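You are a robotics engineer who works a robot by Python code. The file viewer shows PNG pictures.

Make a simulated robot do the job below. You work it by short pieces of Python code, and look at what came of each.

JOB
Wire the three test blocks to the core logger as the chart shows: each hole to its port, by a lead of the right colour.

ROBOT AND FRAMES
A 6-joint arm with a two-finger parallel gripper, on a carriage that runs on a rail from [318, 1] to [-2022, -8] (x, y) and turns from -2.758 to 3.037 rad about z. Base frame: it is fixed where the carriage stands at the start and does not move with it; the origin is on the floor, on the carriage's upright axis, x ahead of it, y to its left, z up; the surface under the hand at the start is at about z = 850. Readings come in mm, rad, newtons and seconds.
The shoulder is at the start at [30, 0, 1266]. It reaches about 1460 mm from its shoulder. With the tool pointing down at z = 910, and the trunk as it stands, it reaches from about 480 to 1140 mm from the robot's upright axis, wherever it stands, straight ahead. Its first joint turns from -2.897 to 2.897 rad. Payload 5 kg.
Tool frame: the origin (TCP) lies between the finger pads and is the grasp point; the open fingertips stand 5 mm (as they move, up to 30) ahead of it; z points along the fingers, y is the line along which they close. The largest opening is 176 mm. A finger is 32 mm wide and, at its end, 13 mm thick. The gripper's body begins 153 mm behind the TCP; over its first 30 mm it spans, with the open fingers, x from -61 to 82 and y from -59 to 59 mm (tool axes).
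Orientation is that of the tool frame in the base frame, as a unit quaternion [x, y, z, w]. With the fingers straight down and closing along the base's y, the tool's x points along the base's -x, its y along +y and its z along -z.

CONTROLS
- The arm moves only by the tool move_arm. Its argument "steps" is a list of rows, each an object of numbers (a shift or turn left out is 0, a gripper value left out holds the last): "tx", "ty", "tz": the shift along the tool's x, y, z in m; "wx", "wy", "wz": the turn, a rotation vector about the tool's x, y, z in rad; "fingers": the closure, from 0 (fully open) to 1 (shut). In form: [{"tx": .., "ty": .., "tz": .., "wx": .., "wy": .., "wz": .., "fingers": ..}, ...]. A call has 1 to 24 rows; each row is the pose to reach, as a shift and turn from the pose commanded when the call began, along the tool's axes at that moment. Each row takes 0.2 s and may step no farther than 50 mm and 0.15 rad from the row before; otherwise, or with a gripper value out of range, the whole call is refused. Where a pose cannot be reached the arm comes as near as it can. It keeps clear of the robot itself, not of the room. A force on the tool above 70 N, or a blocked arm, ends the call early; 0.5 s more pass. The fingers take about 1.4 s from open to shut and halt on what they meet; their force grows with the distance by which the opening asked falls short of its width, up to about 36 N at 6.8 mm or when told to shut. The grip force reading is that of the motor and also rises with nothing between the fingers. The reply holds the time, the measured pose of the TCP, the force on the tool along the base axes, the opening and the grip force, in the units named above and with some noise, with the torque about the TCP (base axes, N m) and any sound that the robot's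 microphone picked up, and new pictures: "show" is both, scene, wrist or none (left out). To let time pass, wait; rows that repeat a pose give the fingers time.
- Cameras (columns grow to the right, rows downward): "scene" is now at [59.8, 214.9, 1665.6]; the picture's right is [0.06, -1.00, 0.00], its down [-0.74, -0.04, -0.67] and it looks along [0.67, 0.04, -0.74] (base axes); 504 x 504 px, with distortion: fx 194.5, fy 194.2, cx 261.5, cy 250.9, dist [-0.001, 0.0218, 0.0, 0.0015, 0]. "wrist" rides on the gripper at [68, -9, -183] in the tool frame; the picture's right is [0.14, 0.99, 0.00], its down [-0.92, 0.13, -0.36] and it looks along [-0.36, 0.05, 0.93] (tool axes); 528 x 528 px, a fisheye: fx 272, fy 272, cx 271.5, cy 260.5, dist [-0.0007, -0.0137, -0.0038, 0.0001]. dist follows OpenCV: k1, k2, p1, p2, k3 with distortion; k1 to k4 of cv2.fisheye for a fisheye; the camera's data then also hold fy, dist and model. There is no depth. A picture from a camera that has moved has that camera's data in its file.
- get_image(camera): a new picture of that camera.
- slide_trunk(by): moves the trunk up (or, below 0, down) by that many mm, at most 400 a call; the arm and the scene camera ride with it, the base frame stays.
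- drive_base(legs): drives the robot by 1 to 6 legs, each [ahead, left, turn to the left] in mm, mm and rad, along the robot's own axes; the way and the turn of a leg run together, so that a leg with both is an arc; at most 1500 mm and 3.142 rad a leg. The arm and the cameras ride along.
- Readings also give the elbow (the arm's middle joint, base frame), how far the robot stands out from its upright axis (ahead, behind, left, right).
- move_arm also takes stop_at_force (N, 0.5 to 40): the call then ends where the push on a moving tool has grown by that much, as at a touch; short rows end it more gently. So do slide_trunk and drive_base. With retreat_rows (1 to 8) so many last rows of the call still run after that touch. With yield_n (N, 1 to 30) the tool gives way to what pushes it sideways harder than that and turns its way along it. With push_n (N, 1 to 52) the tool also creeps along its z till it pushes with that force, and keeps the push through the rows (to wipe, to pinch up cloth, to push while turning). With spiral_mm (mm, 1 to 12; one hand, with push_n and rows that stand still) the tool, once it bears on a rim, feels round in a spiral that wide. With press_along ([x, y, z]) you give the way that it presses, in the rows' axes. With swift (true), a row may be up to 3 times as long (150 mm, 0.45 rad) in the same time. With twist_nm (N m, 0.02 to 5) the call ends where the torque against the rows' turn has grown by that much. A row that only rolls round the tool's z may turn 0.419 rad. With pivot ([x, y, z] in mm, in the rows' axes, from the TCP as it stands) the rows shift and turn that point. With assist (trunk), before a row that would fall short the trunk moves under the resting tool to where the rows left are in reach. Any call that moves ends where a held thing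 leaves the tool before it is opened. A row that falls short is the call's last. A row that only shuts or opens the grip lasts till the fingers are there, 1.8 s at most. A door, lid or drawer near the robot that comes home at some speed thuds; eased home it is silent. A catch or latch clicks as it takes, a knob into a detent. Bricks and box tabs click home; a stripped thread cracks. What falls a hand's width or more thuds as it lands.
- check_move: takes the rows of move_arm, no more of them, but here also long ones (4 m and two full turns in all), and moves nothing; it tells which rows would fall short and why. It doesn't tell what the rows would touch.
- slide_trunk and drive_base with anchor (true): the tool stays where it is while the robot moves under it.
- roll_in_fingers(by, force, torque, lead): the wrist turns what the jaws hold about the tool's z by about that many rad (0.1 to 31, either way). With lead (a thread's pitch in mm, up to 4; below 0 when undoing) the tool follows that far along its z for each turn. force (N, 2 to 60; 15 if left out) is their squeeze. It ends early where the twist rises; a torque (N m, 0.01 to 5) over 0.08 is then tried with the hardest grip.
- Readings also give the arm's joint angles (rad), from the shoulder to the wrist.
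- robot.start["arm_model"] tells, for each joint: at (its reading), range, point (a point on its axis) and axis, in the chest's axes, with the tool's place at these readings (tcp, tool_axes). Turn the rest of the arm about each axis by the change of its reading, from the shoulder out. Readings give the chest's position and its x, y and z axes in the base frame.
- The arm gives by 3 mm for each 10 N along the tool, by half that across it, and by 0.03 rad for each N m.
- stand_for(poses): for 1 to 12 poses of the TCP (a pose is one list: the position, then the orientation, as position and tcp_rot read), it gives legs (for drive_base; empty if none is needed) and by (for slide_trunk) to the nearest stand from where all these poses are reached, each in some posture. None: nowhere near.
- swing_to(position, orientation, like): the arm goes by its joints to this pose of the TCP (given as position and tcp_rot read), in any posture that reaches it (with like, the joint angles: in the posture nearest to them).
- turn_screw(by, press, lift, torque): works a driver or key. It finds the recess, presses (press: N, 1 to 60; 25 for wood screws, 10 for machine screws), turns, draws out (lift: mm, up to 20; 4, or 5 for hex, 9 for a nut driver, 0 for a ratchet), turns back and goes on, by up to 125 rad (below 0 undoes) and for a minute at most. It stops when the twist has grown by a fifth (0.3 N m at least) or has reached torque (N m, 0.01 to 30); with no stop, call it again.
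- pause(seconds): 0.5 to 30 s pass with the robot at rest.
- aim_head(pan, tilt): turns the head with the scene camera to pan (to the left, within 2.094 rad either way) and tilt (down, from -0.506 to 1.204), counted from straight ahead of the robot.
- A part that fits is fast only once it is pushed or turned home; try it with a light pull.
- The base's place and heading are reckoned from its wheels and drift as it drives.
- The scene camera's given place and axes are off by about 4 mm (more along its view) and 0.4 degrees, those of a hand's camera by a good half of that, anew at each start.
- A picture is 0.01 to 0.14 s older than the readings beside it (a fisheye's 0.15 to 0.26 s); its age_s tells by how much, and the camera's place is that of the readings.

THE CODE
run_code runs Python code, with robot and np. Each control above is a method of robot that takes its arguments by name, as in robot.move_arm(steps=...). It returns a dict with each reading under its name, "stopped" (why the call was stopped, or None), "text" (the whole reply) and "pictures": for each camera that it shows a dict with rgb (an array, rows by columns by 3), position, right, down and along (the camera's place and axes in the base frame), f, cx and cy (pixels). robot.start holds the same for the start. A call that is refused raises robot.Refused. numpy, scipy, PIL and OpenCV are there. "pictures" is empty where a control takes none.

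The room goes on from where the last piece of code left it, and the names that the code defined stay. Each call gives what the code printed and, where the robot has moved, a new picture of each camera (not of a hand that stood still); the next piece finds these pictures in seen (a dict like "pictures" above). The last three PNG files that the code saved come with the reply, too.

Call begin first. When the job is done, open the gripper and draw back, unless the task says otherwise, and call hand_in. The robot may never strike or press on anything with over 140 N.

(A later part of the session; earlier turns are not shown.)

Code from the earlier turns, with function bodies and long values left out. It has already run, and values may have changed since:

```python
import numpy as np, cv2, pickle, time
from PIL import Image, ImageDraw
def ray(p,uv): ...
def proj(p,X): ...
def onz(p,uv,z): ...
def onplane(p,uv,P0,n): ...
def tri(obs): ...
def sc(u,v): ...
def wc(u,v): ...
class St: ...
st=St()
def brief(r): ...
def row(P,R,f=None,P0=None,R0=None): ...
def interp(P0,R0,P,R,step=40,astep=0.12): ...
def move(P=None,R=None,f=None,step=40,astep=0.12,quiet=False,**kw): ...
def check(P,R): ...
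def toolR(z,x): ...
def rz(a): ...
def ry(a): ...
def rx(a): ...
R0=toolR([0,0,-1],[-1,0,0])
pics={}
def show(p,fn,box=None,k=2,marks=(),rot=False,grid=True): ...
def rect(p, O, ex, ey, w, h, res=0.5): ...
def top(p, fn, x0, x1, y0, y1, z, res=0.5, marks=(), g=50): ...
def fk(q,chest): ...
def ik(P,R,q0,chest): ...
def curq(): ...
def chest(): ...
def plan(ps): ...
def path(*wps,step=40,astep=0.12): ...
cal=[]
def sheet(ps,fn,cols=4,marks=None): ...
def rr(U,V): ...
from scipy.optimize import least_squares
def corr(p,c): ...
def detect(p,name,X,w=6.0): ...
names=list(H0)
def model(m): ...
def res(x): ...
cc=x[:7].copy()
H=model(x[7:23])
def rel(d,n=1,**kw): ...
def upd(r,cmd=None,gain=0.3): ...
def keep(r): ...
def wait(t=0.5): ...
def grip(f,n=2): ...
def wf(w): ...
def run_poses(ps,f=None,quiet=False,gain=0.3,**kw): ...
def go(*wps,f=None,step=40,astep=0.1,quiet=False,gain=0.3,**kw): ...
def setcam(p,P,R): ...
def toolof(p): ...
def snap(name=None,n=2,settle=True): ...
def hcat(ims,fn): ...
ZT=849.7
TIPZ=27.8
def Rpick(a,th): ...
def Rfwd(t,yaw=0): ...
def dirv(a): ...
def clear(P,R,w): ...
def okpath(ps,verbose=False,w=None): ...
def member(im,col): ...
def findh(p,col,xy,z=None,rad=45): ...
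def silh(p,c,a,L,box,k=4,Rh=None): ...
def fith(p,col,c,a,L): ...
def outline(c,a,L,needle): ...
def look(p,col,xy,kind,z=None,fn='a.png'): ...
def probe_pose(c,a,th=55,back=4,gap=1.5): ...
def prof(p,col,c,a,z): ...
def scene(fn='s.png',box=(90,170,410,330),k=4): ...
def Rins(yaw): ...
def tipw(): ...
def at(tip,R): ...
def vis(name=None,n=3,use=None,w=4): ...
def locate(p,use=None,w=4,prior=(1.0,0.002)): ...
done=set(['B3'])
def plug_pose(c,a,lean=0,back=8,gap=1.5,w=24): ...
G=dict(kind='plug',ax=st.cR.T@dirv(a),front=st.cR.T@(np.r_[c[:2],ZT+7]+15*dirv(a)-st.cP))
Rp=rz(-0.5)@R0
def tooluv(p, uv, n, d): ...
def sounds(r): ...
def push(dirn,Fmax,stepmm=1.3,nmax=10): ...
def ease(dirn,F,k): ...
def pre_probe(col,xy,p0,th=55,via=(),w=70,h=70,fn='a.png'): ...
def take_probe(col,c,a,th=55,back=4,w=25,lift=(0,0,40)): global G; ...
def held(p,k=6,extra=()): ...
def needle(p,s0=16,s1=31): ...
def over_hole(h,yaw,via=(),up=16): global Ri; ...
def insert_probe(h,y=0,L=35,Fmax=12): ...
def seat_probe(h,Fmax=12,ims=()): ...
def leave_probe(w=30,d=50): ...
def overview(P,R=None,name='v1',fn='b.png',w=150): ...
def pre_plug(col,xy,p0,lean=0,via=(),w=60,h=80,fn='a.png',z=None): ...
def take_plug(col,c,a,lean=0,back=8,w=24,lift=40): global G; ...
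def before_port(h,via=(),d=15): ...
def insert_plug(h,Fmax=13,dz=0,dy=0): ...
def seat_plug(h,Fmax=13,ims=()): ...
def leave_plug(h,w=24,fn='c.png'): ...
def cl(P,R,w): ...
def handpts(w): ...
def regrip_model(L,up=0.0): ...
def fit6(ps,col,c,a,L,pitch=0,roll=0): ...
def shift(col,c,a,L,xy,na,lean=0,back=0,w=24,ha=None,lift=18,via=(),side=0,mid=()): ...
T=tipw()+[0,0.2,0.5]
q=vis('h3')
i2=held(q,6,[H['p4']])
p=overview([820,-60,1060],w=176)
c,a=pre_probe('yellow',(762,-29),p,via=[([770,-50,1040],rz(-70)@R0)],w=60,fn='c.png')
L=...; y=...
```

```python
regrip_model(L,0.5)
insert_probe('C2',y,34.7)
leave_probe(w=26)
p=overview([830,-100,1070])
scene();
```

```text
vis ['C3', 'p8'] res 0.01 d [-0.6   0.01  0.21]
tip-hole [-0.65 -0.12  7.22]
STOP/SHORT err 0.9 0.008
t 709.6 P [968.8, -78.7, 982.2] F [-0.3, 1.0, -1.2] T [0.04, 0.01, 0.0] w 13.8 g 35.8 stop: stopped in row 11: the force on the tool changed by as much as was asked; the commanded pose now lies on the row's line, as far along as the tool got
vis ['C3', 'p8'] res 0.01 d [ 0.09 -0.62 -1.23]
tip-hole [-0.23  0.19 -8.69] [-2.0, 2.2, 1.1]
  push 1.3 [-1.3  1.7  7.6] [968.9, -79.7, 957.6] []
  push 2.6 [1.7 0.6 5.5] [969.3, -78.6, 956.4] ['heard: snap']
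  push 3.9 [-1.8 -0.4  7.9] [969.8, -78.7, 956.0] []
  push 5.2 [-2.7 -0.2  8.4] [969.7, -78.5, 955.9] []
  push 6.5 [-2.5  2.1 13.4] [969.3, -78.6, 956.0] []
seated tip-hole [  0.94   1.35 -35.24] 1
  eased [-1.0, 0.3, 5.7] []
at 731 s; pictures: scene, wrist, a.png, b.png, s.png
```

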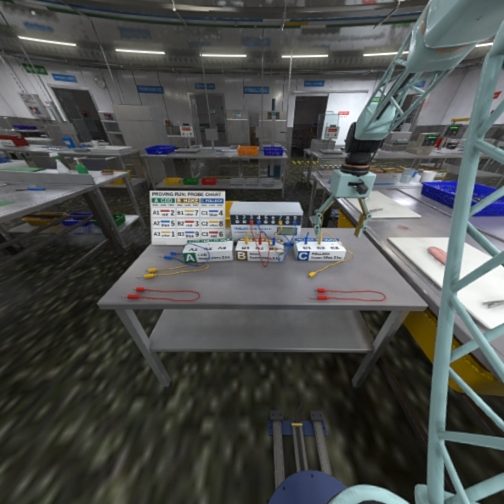

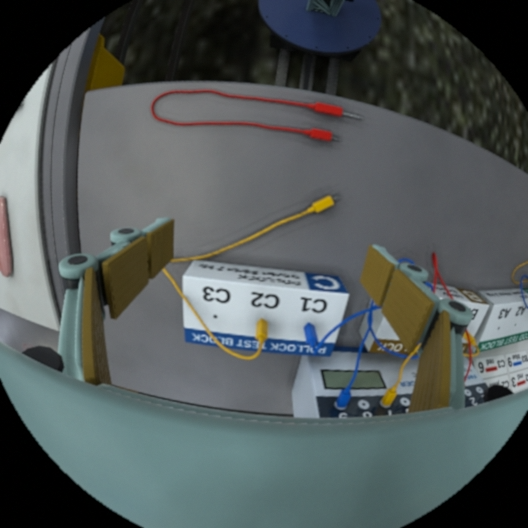

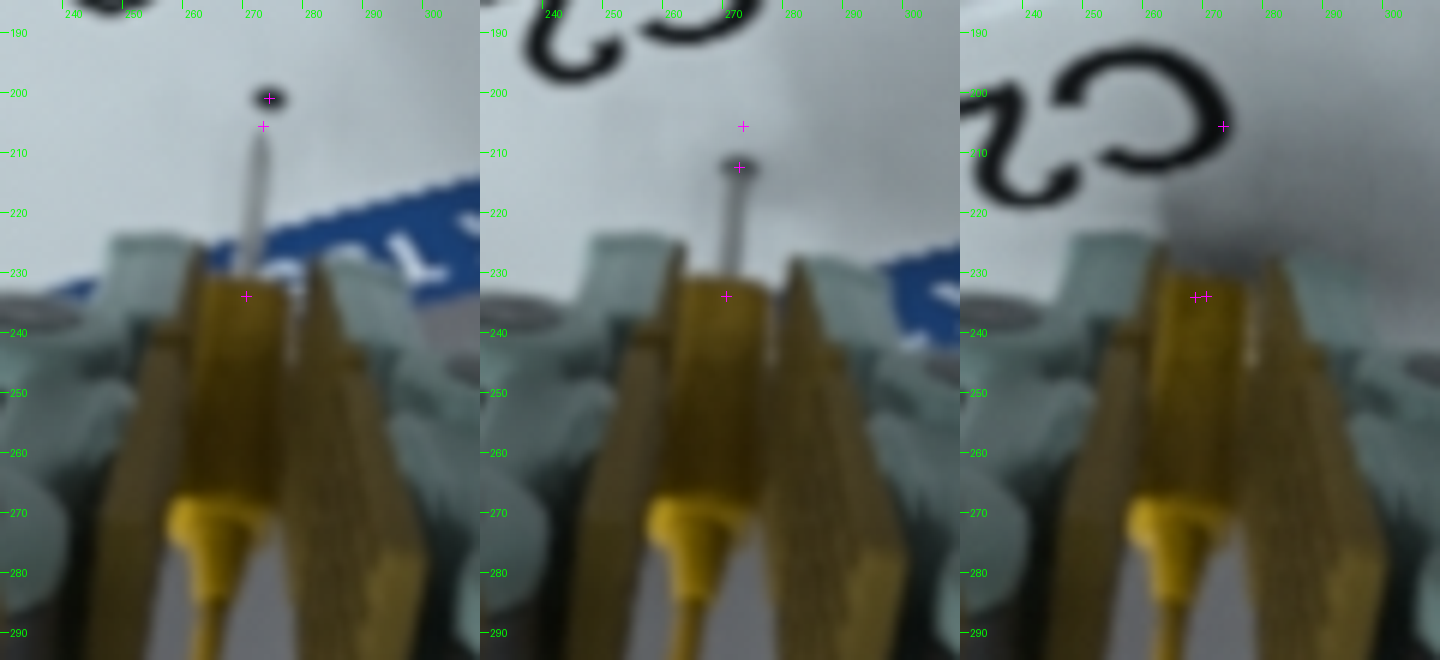

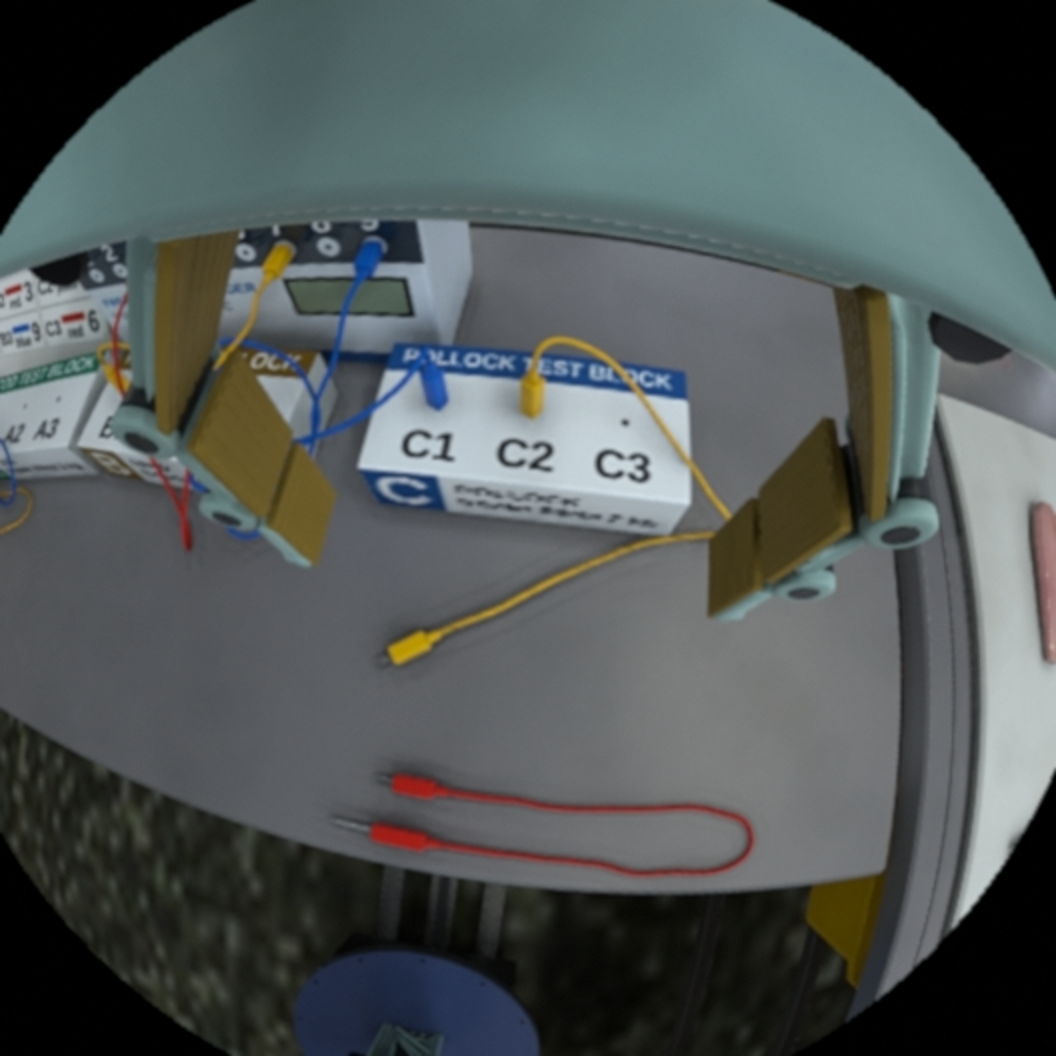

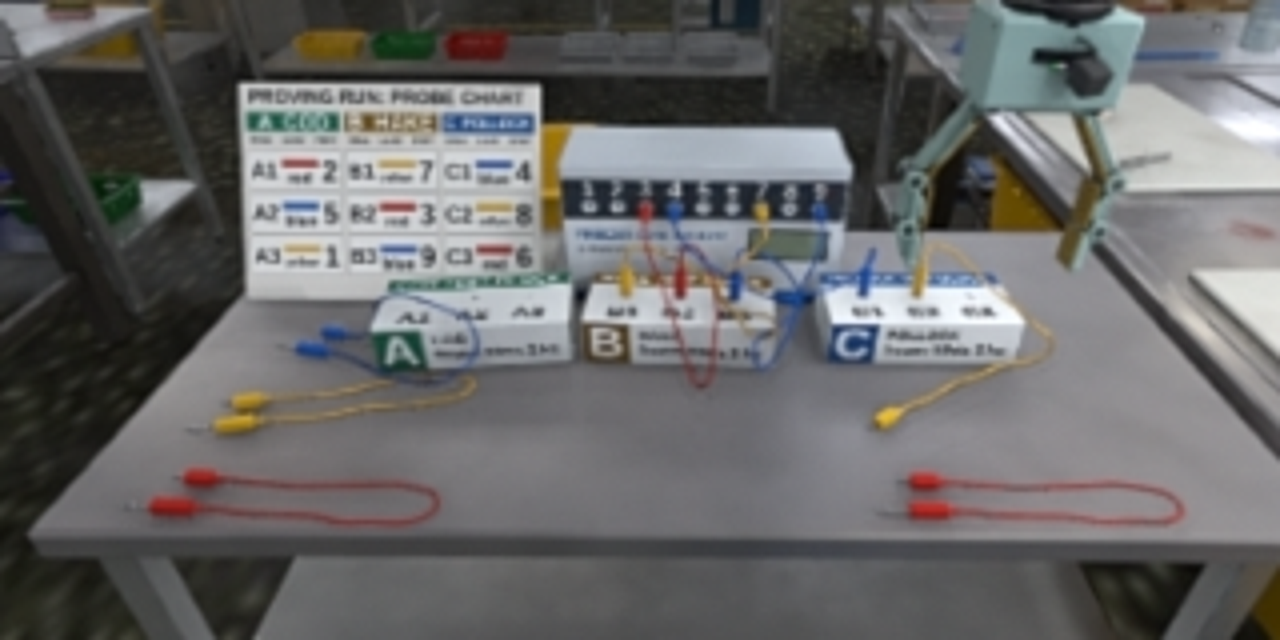

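```python
_done=set(done); done.clear()
calq=[locate(corr(p,cc))[0] for p in cal]
done.update(_done)
FE={}
def addf(name,X,ex,ey,n,hw,hh):
    best=None
    for q in calq:
        v=q['position']-X; d=np.linalg.norm(v); cs=v@n/d; u=proj(q,X)
        if cs<0.5 or u[1]>365 or np.hypot(u[0]-264,u[1]-264)>200: continue
        im=rect(q,X-hw*ex-hh*ey,ex,ey,2*hw,2*hh,0.5).astype(float)
        if (im[...,0]-im[...,2]).max()>14 or (im[...,1]-im[...,0]).max()>30 or (im[...,2]-im[...,0]).max()>45: continue
        sc=cs/d
        if best is None or sc>best[0]: best=(sc,im.mean(2).astype(np.float32))
    if best: FE[name]=(X,ex,ey,n,hw,hh,best[1])
for b in 'ABC':
    ex=(H[b+'3']-H[b+'1'])/140; ey=np.cross([0,0,-1.],ex)
    for k in '123':
        for j,s_ in enumerate((-10,10)): addf('L%s%s%d'%(b,k,j),H[b+k]+ey*36+ex*s_,ex,ey,np.array([0,0,1.]),13,15)
ex=(H['p9']-H['p1'])/np.linalg.norm(H['p9']-H['p1']); ey=np.array([0,0,-1.]); nn=np.cross(ex,ey)*-1
nn=nn if nn[0]<0 else -nn
for k in range(1,10): addf('D%d'%k,H['p%d'%k]+[0,0,24],ex,ey,nn,12,13)
print(len(FE),list(FE))
def detectf(p,name,w=4):
    X,ex,ey,n,hw,hh,T=FE[name]
    v=p['position']-X; d=np.linalg.norm(v); u=proj(p,X)
    if v@n/d<0.4 or d>400 or u[1]>385 or np.hypot(u[0]-264,u[1]-264)>230: return None
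    im=rect(p,X-(hw+w)*ex-(hh+w)*ey,ex,ey,2*(hw+w),2*(hh+w),0.5).astype(np.float32).mean(2)
    M=cv2.matchTemplate(cv2.GaussianBlur(im,(0,0),1.5),cv2.GaussianBlur(T,(0,0),1.5),cv2.TM_CCOEFF_NORMED)
    i,j=np.unravel_index(M.argmax(),M.shape)
    if M[i,j]<0.9 or i in(0,M.shape[0]-1) or j in(0,M.shape[1]-1): return None
    di=0.5*(M[i-1,j]-M[i+1,j])/(M[i-1,j]-2*M[i,j]+M[i+1,j]); dj=0.5*(M[i,j-1]-M[i,j+1])/(M[i,j-1]-2*M[i,j]+M[i,j+1])
    return proj(p,X+((j+dj)*0.5-w)*ex+((i+di)*0.5-w)*ey)
def locate(p,use=None,w=4,prior=(1.0,0.002)):
    ob=[]
    for n in names:
        if n in done: continue
        d=detect(p,n,H[n],w)
        if d is not None: ob.append((n,d[0],H[n],0.1))
    for n in FE:
        d=detectf(p,n,w)
        if d is not None: ob.append((n,d,FE[n][0],0.17))
    if not ob: return p,[],np.ones((1,2))
    while True:
        X=np.array([o[2] for o in ob]); U=np.array([o[1] for o in ob]); S=np.array([o[3] for o in ob])[:,None]
        def res(d): return np.r_[((proj(corr(p,d),X)-U)/S).ravel(),d[:3]/prior[0],d[3:]/prior[1]]
        s=least_squares(res,np.zeros(6),loss='soft_l1',f_scale=1,x_scale=[1,1,1,.003,.003,.003])
        e=res(s.x)[:-6].reshape(-1,2)*S; m=np.linalg.norm(e,axis=1)
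        if m.max()>0.5 and len(ob)>2: ob.pop(int(m.argmax()))
        else: break
    return corr(p,s.x),ob,e
for k in('h1','h2','h3','h5','v1'):
    q,ob,e=locate(pics[k]); print(k,[o[0] for o in ob],'%.2f'%e.std(),toolof(q)[0]-toolof(pics[k])[0])
xy=onz(p,rr(408,648),857); print(xy)
c,a=pre_plug('yellow',xy[:2],p,via=[([820,-50,1050],rz(80)@R0)],fn='b.png')
x=fit6([p,pics['g1']],'yellow',c,a,30)
```

```text
25 ['LA10', 'LA21', 'LA30', 'LA31', 'LB10', 'LB11', 'LB20', 'LB21', 'LB30', 'LB31', 'LC10', 'LC11', 'LC20', 'LC21', 'LC30', 'LC31', 'D1', 'D2', 'D3', 'D4', 'D5', 'D6', 'D7', 'D8', 'D9']
h1 ['C3', 'p8', 'LC10', 'LC11', 'LC20', 'LC21', 'LC30', 'LC31', 'D8', 'D9'] 0.10 [-0.17 -0.23  0.15]
h2 ['C3', 'p8', 'LC10', 'LC11', 'LC20', 'LC21', 'LC30', 'LC31', 'D8', 'D9'] 0.10 [-0.23 -0.28  0.1 ]
h3 ['C3', 'p8', 'LC10', 'LC11', 'LC20', 'LC21', 'LC30', 'LC31', 'D8', 'D9'] 0.11 [-0.14  0.05  0.2 ]
h5 ['A2', 'A3', 'p1', 'p2', 'p6', 'p8', 'LA30', 'LA31', 'LB10', 'LB11', 'LB20', 'LB21'] 0.07 [-0.04 -0.05  0.01]
v1 ['C3', 'LC10', 'LC11', 'LC20', 'LC21', 'LC30', 'LC31'] 0.08 [-0.43  0.17 -0.76]
[815.14 -24.16 857.  ]
handle [817.13 -26.11 856.7 ] 124.6 len 38.4 -> fit [816.51 -25.45 856.7 ] 124.8 err 0.119
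clear {'table': 1.9}
t 737.3 P [821.4, -32.7, 960.6] F [-0.2, -0.8, 0.5] T [0.0, 0.0, -0.01] w 59.6 g 0.0 stop: None
handle [817.13 -25.34 856.7 ] 125.6 len 36.6 -> fit [817.55 -25.48 856.7 ] 125.2 err 0.136
fit6 [816.8  -25.1  855.1  125.9   -2.67   7.14] err 0.122 (pitch + = nose down)
at 738 s; pictures: scene, wrist, b.png
```

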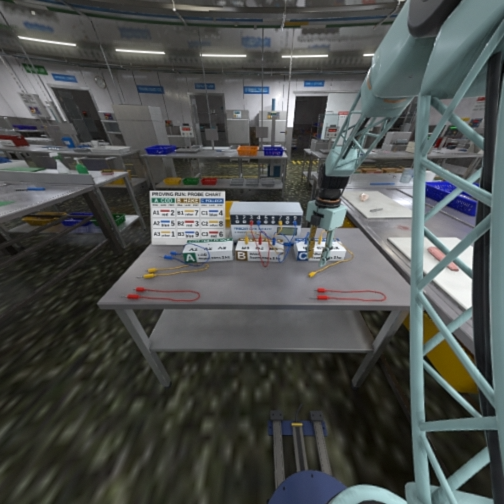

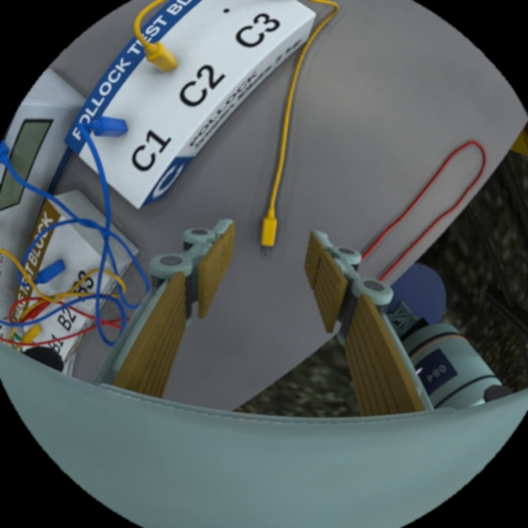

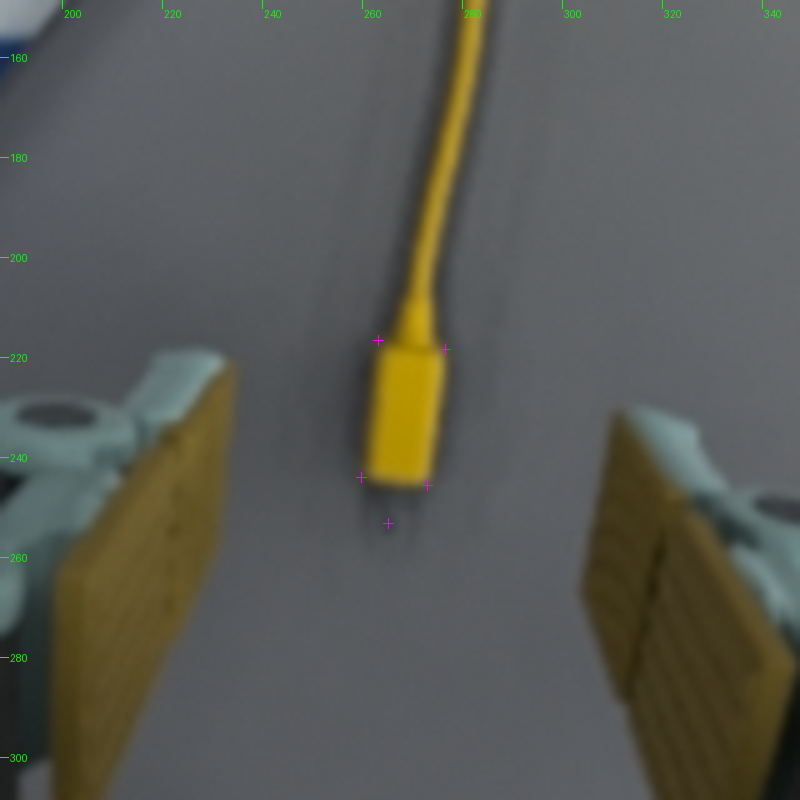

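```python
def insert_plug(h,Fmax=13,dz=0,dy=0):
    T=H[h]+[0,dy,dz]
    go(at(T+[-5,0,0],Rp),step=4,gain=0,quiet=True,stop_at_force=5)
    done.add(h); q=vis('h2'); print('tip-port',tipw()-H[h]); i1=held(q,6,[H[h]])
    lim=5
    for k in range(3):
        move(*at(T+[7,0,0],Rp),step=1.5,stop_at_force=lim,gain=0,quiet=True)
        r=wait(0.8); q=vis('h3'); d=tipw()-H[h]; F=np.array(r['contact_force']); print('tip-port',d,F); i2=held(q,6,[H[h]])
        hcat([i1,i2],'a.png')
        if d[0]>3.3: break
        if d[0]<0.7: done.discard(h); raise RuntimeError('not in')
        T=H[h]+[0,d[1]+0.15*F[1],d[2]+0.3*F[2]]; lim=9
    else: raise RuntimeError('not in')
    seat_plug(h,Fmax,[i1,i2])
take_plug('yellow',c,a)
Image.open('a.png').save('b.png')
go(at([840,30,960],rz(110)@R0),at([880,130,1030],rz(70)@R0),at([960,85,1035],rz(15)@R0),step=20)
go(at([1054,71.5,1028],Rp),step=8,stop_at_force=4)
go(at(H['p8']+[-15,0,0],Rp),step=5,stop_at_force=4)
before_port('p8')
scene();
```

```text
refit [816.6  -24.79 856.7 ] 125.10966039285697 0.13924574325111563
STOP/SHORT err 1.4 0.002
t 744.1 P [821.0, -31.7, 877.7] F [-0.1, -0.5, -0.4] T [0.01, -0.02, -0.03] w 23.4 g 0.0 stop: stopped in row 7: the force on the tool changed by as much as was asked; the commanded pose now lies on the row's line, as far along as the tool got
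Traceback (most recent call last):
  File "code64", line 16, in <module>
    take_plug('yellow',c,a)
    ~~~~~~~~~^^^^^^^^^^^^^^
RuntimeError: touched on the way down
at 744 s; pictures: scene, wrist
```

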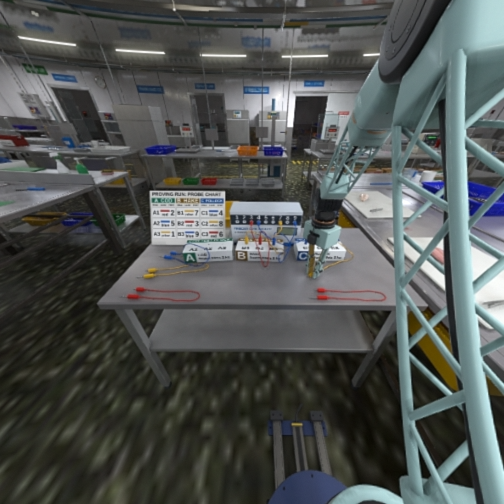

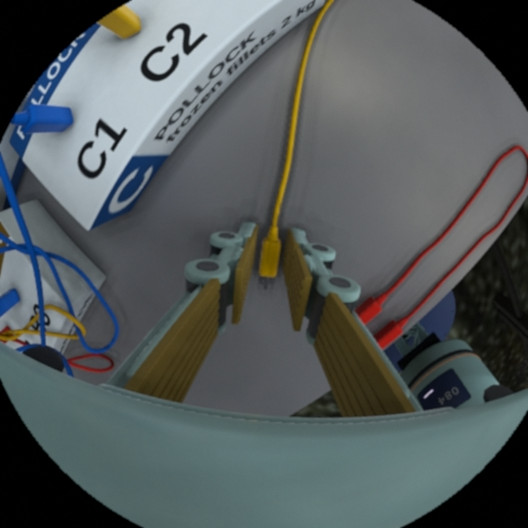

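```python
def close_plug(col,c,a,lift=40,zc=None):
    global G
    R=st.cR
    q=vis('g3'); c,a,e=fith(q,col,c,a,30); print('z',st.cP[2])
    brief(grip(1.0,3))
    G=dict(kind='plug',col=col,ax=np.array([-1.,0,0]),front=st.cR.T@(c+15*dirv(a)-st.cP)); print(G['front']); G['front'][1]=0.4; G['front'][2]-=0.1
    if zc is not None: G['front'][2]=zc
    G['tip']=G['front']+15.7*G['ax']
    p=snap('g4',2); i1=held(p)
    go((st.cP-R[:,2]*lift,None),step=10)
    p=snap('g5',2); hcat([i1,held(p)],'b.png')
def take_plug(col,c,a,lean=0,back=8,w=24,lift=40):
    P,R=plug_pose(c,a,lean,back,w=w)
    grip(wf(w))
    go((P-R[:,2]*50,R),quiet=True,gain=0.2); go((P-R[:,2]*20,R),quiet=True,gain=0.2,step=8,stop_at_force=4)
    p=vis('g2',2); c,a,e=fith(p,col,c,a,30); print('refit',c,a,e)
    P,R=plug_pose(c,a,lean,back,w=w)
    r=move(P,R,step=3,stop_at_force=4,gain=0)
    if not st.ok:
        if st.P[2]-P[2]>1: raise RuntimeError('touched on the way down')
        st.cP[2]=ZT+TIPZ+0.2; go((st.cP+[0,0,1.3],None),gain=0)
    close_plug(col,c,a,lift)
st.cP[2]=ZT+TIPZ+0.2; go((st.cP+[0,0,1.3],None),gain=0)
close_plug('yellow',c,a)
go(at([840,30,960],rz(110)@R0),at([880,130,1030],rz(70)@R0),at([960,85,1035],rz(15)@R0),step=20)
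go(at([1054,71.5,1028],Rp),step=8,stop_at_force=4)
go(at(H['p8']+[-15,0,0],Rp),step=5,stop_at_force=4)
before_port('p8')
scene();
```

```text
t 744.8 P [821.4, -30.7, 880.5] F [-0.1, 0.6, -0.5] T [-0.04, -0.01, 0.0] w 23.4 g 0.1 stop: None
vis ['LC10', 'LC11', 'LC20'] res 0.05 d [-0.2   1.5   0.97]
z 879.9697572824913
t 746.4 P [821.3, -30.7, 880.5] F [0.1, 0.1, 0.1] T [0.01, 0.03, -0.02] w 14.0 g 35.9 stop: None
[-21.97   1.06  23.27]
t 748.2 P [820.1, -31.8, 919.9] F [-1.1, -0.2, -0.2] T [-0.02, 0.03, -0.04] w 14.0 g 35.9 stop: None
t 753.3 P [925.7, 74.1, 1056.7] F [-0.4, 0.7, -1.0] T [-0.01, -0.01, 0.0] w 14.0 g 36.0 stop: None
t 757.5 P [1017.5, 70.1, 1051.1] F [0.2, -0.1, -0.7] T [0.02, 0.0, 0.0] w 14.0 g 35.5 stop: None
t 759.0 P [1017.5, 70.5, 1023.6] F [-1.2, 0.2, -0.8] T [0.02, 0.02, -0.04] w 14.0 g 35.5 stop: None
t 759.6 P [1017.3, 70.6, 1023.8] F [-0.3, -0.2, -1.3] T [0.03, 0.0, 0.02] w 14.0 g 35.5 stop: None
vis ['p1', 'p2', 'p5', 'LB10', 'LB20', 'LC20', 'LC21', 'LC30', 'LC31', 'D3', 'D4', 'D5', 'D8'] res 0.09 d [ 0.32 -0.11  0.05]
tip-port [-14.97  -0.38   0.24]
at 760 s; pictures: scene, wrist, b.png, a.png, s.png
```

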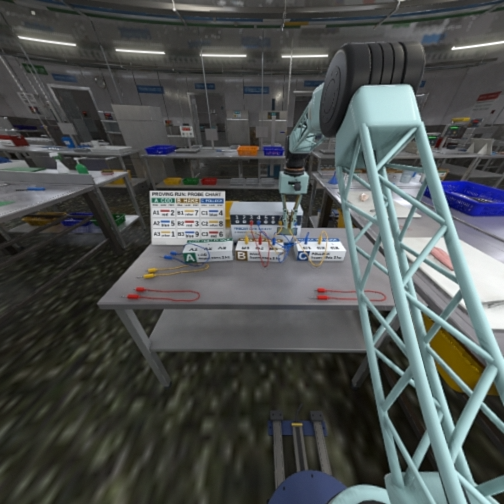

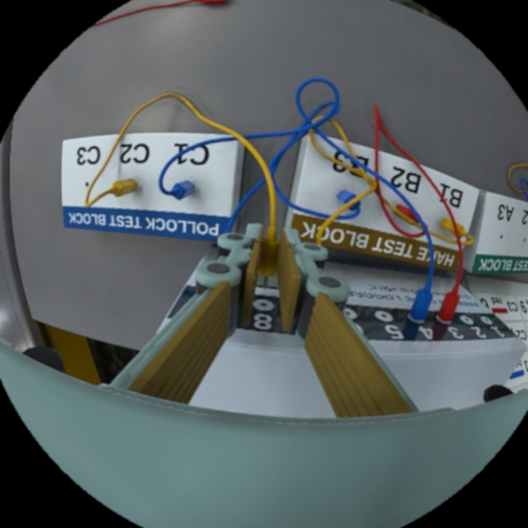

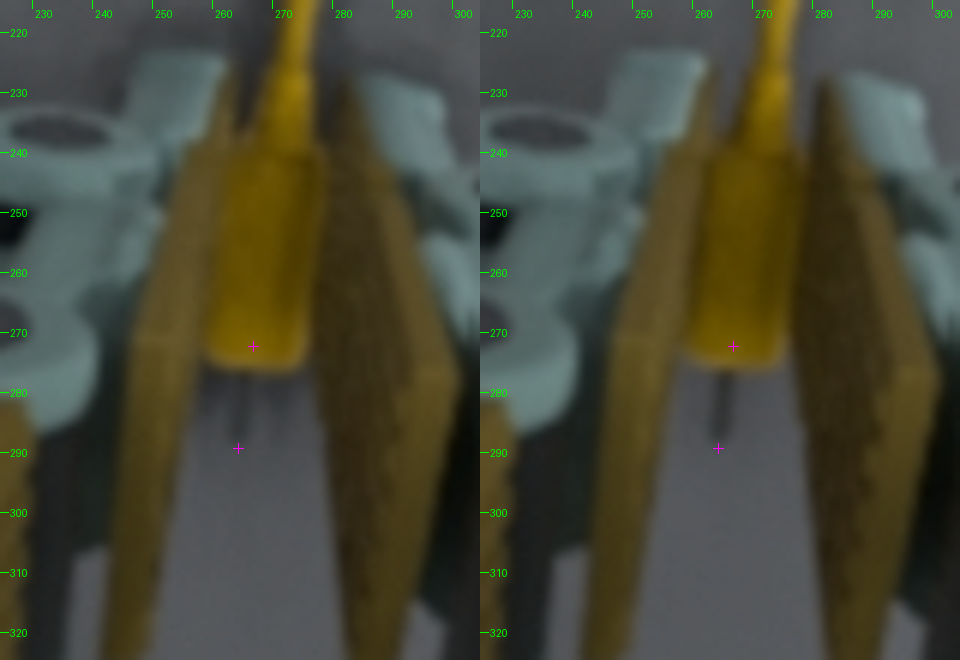

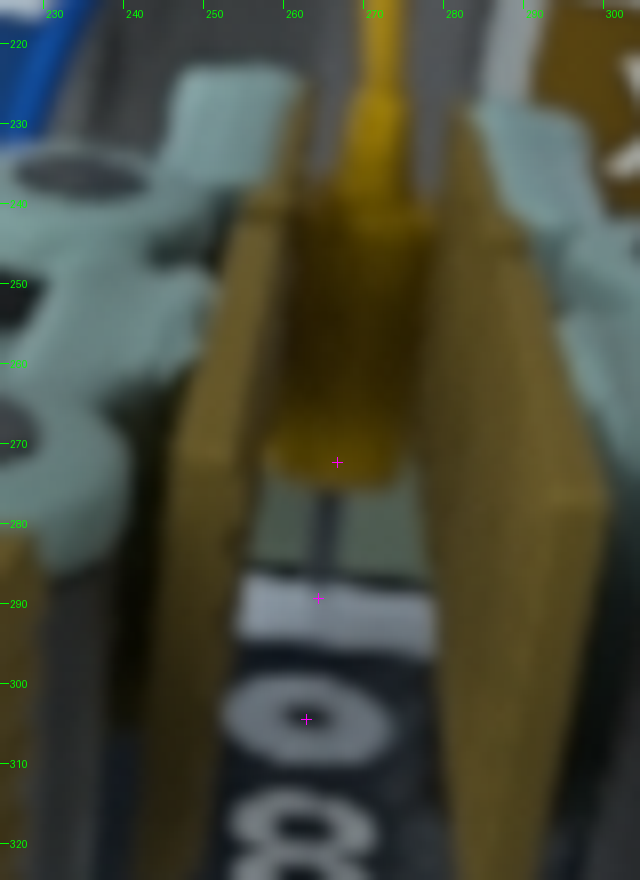

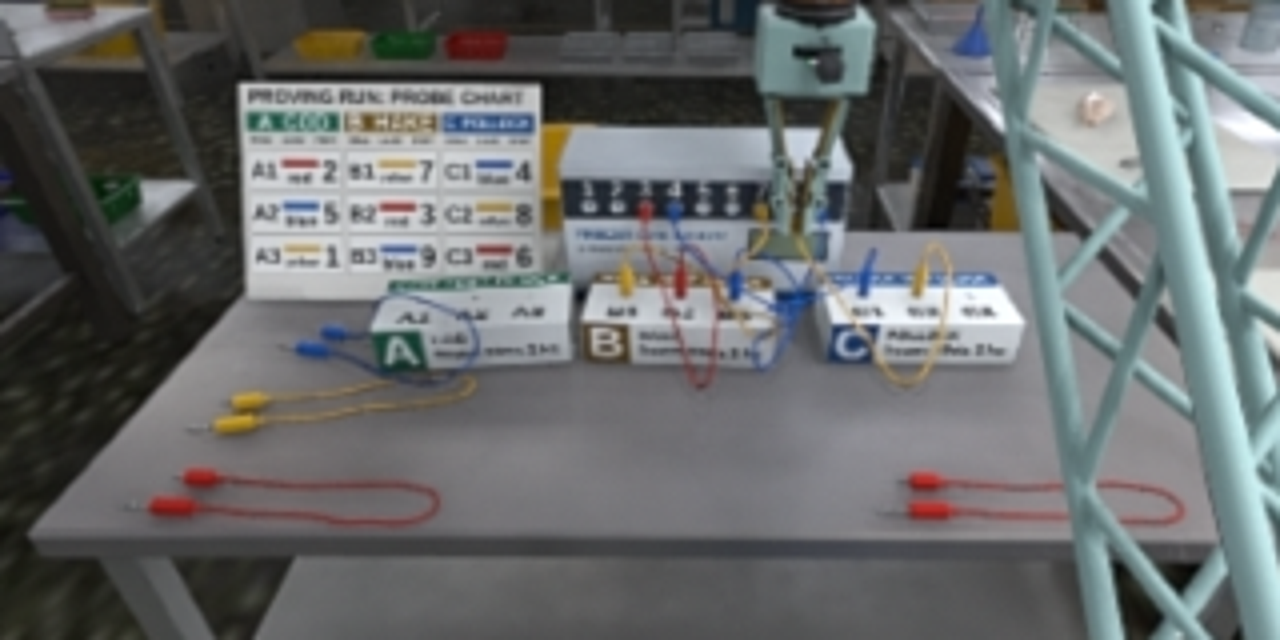

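```python
insert_plug('p8')
leave_plug('p8',w=22)
go(([900,0,1110],R0))
p=overview([800,-90,1060],w=176)
```

```text
vis ['p1', 'p2', 'p5', 'LB10', 'LB20', 'LC20', 'LC30', 'LC31', 'D4', 'D5', 'D8'] res 0.08 d [ 0.27  0.57 -0.29]
tip-port [-4.71  0.58 -0.25]
STOP/SHORT err 3.1 0.005
t 763.8 P [1037.2, 72.8, 1022.3] F [0.2, 0.8, 1.4] T [0.02, -0.01, 0.0] w 14.0 g 35.4 stop: stopped in row 8: the force on the tool changed by as much as was asked; the commanded pose now lies on the row's line, as far along as the tool got
vis ['p2', 'p5', 'p6', 'LB20', 'LC20', 'LC21', 'LC30', 'LC31', 'D5', 'D6'] res 0.12 d [-0.22 -1.08  0.6 ]
tip-port [4.1  0.32 0.39] [-0.5 -0.9  0.9]
[]
  push 1.3 [-6.9  0.   1.3] [1046.1, 71.5, 1022.1] []
  push 2.6 [-7.4 -0.1  1.1] [1046.4, 71.5, 1022.1] []
  push 3.9 [-7.7 -0.6 -0.8] [1046.7, 72.4, 1024.4] ['heard: snap']
  push 5.2 [-12.4  -0.4   2.4] [1046.8, 72.4, 1024.4] []
  push 6.5 [-15.5   1.9   1.8] [1046.8, 72.3, 1024.5] []
seated tip-port [18.73  1.58  7.61] 3 by reading [13.88  0.87  1.94]
  eased [-4.9, 2.7, 1.6] []
vis ['p5', 'p6', 'LB20', 'LC20', 'LC21', 'LC30'] res 0.09 d [ 1.74 -0.62 -1.06]
t 780.6 P [901.1, -0.0, 1113.6] F [-0.5, 0.2, 0.9] T [0.03, 0.03, -0.02] w 21.7 g 0.1 stop: None
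at 784 s; pictures: scene, wrist, a.png, c.png, b.png
```

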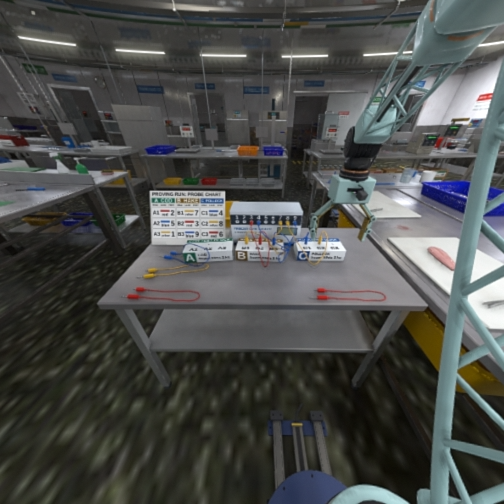

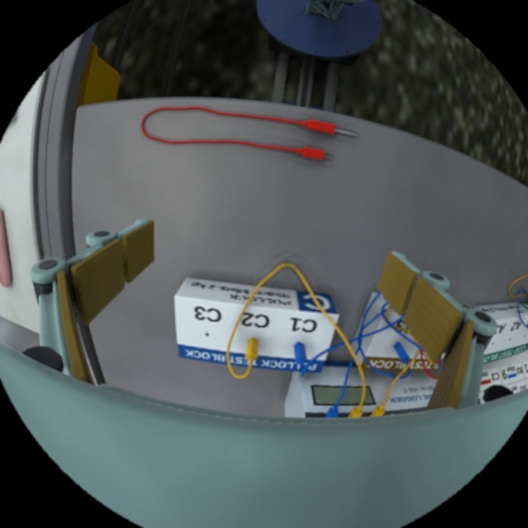

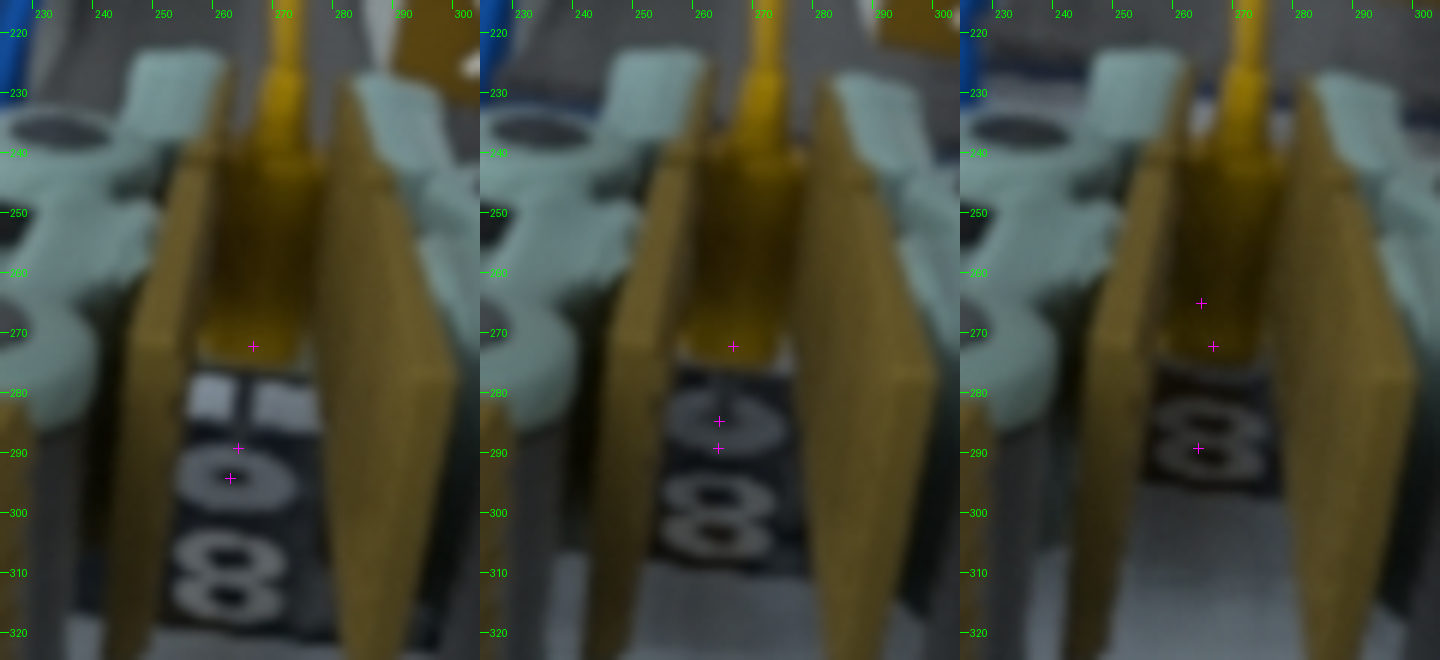

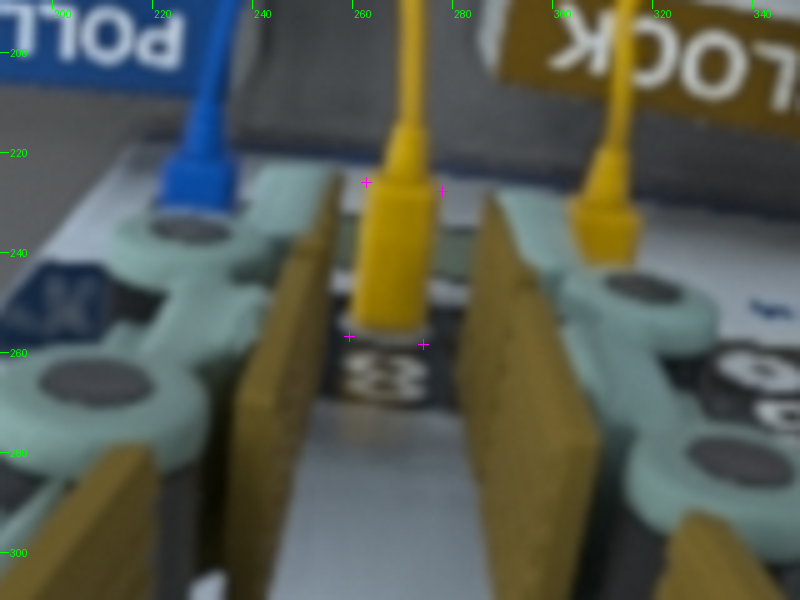

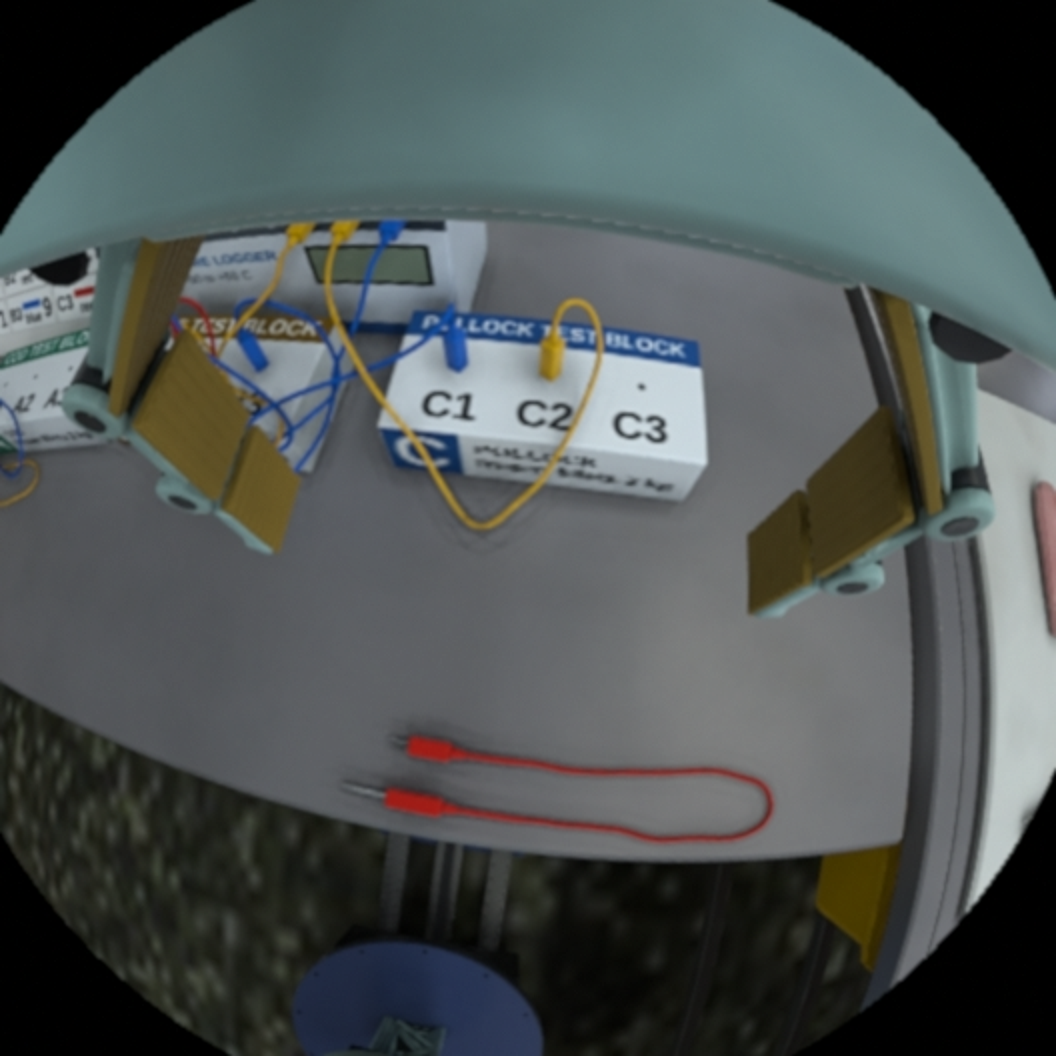

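```python
p=overview([730,-60,1010],fn=None,w=120)
c,a=pre_probe('red',(676,-37),p,via=[([700,-50,1040],rz(-70)@R0)],w=60,fn='c.png')
take_probe('red',c,a,lift=(0,0,50))
Image.open('a.png').save('b.png')
via=[at([740,-80,960],Rpick(90,30)),at([840,-150,965],Rfwd(8,-30)),at([900,-180,960],Rfwd(20,10)),at([950,-172,945],Rins(10))]
okpath(path(*via,astep=0.08),True)
y,L=over_hole('C3',10,via=via,up=13)
```

```text
handle [675.9 -37.9 856.7] 89.4 len 43.3 -> fit [675.71 -37.7  856.7 ] 89.3 err 0.103
clear {'table': 1.8}
t 793.9 P [675.0, -56.9, 950.7] F [-0.3, 0.0, -0.5] T [0.06, -0.03, -0.09] w 59.8 g 0.1 stop: None
handle [676.01 -36.51 856.7 ] 89.6 len 46.3 -> fit [675.84 -37.37 856.7 ] 89.6 err 0.132
refit [676.2  -36.07 856.7 ] 89.39530985939044 0.1399846646313039
t 798.4 P [677.0, -53.6, 880.4] F [0.4, -0.5, -0.7] T [-0.02, 0.02, -0.01] w 24.8 g 0.1 stop: None
t 799.6 P [676.9, -53.7, 880.2] F [-0.7, 0.4, 0.5] T [0.02, -0.01, 0.0] w 13.8 g 35.2 stop: None
{'kind': 'probe', 'col': 'red', 'ax': array([0.57, 0.  , 0.82]), 'front': array([ 2.11,  0.  , 44.42]), 'tip': array([22.18,  0.  , 73.09])}
t 801.6 P [675.9, -54.2, 930.8] F [-0.5, 0.6, -1.0] T [0.03, 0.0, -0.01] w 13.8 g 36.0 stop: None
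plan: err 0.0001 jump 0.26 min|q6| 0.33 end [ 0.31  0.46  0.    1.93  0.95  0.33 -1.33] {}
t 810.6 P [965.9, -166.5, 999.6] F [0.2, 0.2, 0.3] T [-0.03, 0.01, -0.01] w 13.8 g 36.0 stop: None
vis ['C3', 'LC10', 'LC11', 'LC20', 'LC21', 'LC30', 'LC31', 'D8', 'D9'] res 0.10 d [-0.83 -1.19 -0.27]
needle y 0.53 len 33.6 [4.26 4.24 2.72 0.66 0.52 0.53 0.57 0.53 0.52 0.5 ] [ 4. 11.  6. 24. 49. 51. 47. 44. 42. 39.]
at 811 s; pictures: scene, wrist, c.png, b.png, a.png
```

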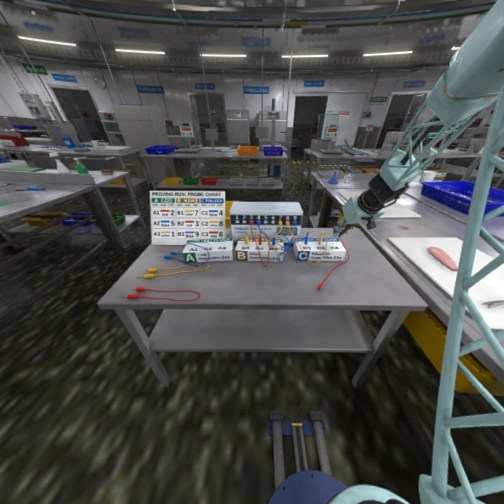

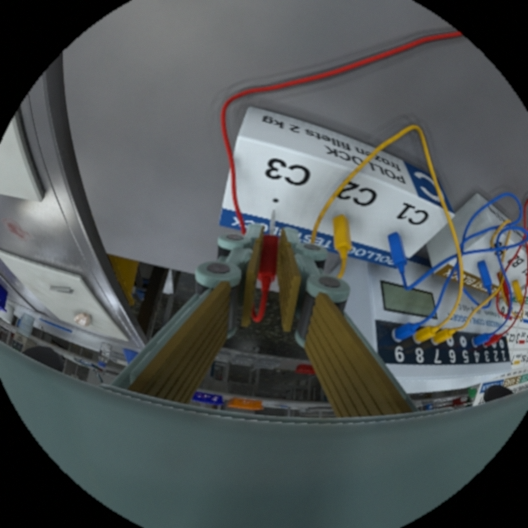

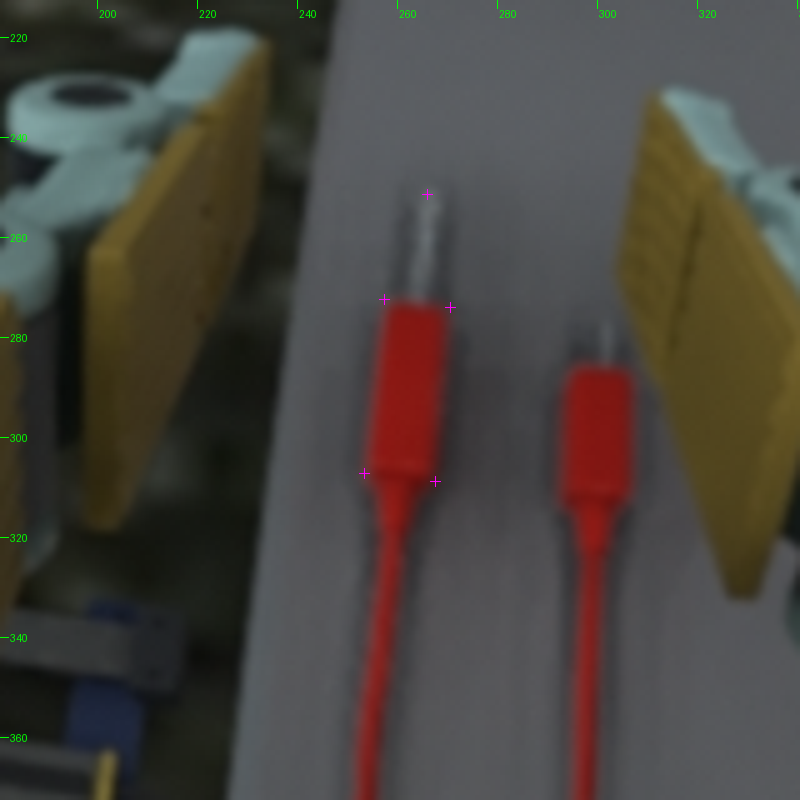

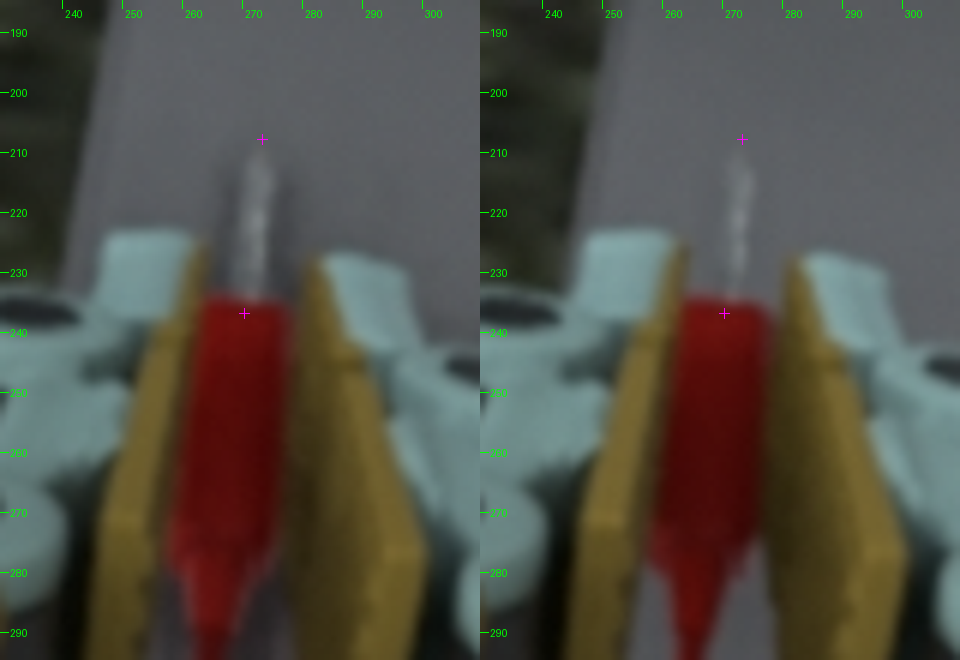

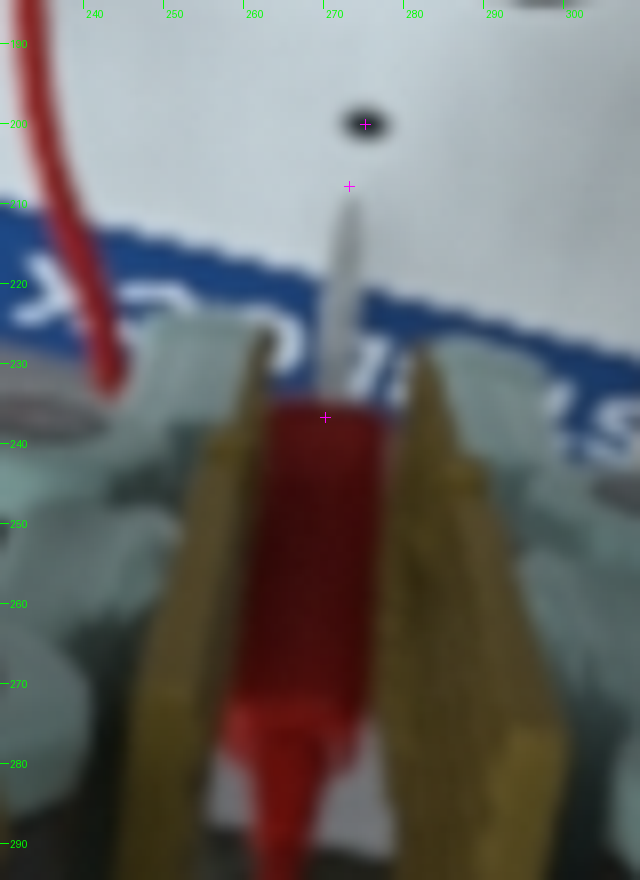

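```python
regrip_model(L,0)
insert_probe('C3',y,34.7)
grip(wf(22),2); R=st.cR; upd(wait(0.5))
go((st.cP-R[:,2]*35,R),step=5,stop_at_force=3)
p=snap('r1',2); i1=show(p,None,box=(130,100,410,380),k=3)
go((st.cP-R[:,2]*35,R),step=5,stop_at_force=3)
p=snap('r2',2); hcat([i1,show(p,None,box=(130,100,410,380),k=3)],'b.png')
scene();
```

```text
vis ['LC10', 'LC11', 'LC20', 'LC21', 'LC30', 'LC31', 'D8', 'D9'] res 0.10 d [0.21 0.42 0.03]
tip-hole [-0.03  0.36  6.95]
vis ['LC10', 'LC11', 'LC20', 'LC30', 'LC31', 'D8', 'D9'] res 0.07 d [0.24 0.72 0.61]
tip-hole [ 0.43  0.57 -7.34] [-0.6, -0.4, -0.2]
  push 1.3 [1.9 1.2 6.6] [966.7, -166.2, 953.1] []
  push 2.6 [1.  0.8 7.9] [966.7, -166.2, 952.6] []
  push 3.9 [-0.4  3.1  5.9] [966.8, -165.3, 950.5] ['heard: snap']
  push 5.2 [2.1 1.6 7.8] [967.3, -166.3, 950.2] []
  push 6.5 [-2.5  1.1 10.7] [967.3, -166.3, 950.2] []
  push 7.8 [-2.2  1.8 15.1] [967.2, -166.3, 950.1] []
seated tip-hole [  0.22   0.29 -41.8 ] 0
  eased [1.1, 0.8, 5.0] []
t 832.0 P [947.7, -168.9, 976.3] F [-0.2, 0.0, -0.9] T [0.06, -0.13, 0.04] w 21.8 g 0.0 stop: None
t 834.6 P [928.0, -172.6, 1005.4] F [1.4, -0.3, -0.3] T [-0.03, 0.05, -0.02] w 21.8 g 0.1 stop: None
at 835 s; pictures: scene, wrist, a.png, b.png, s.png
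```

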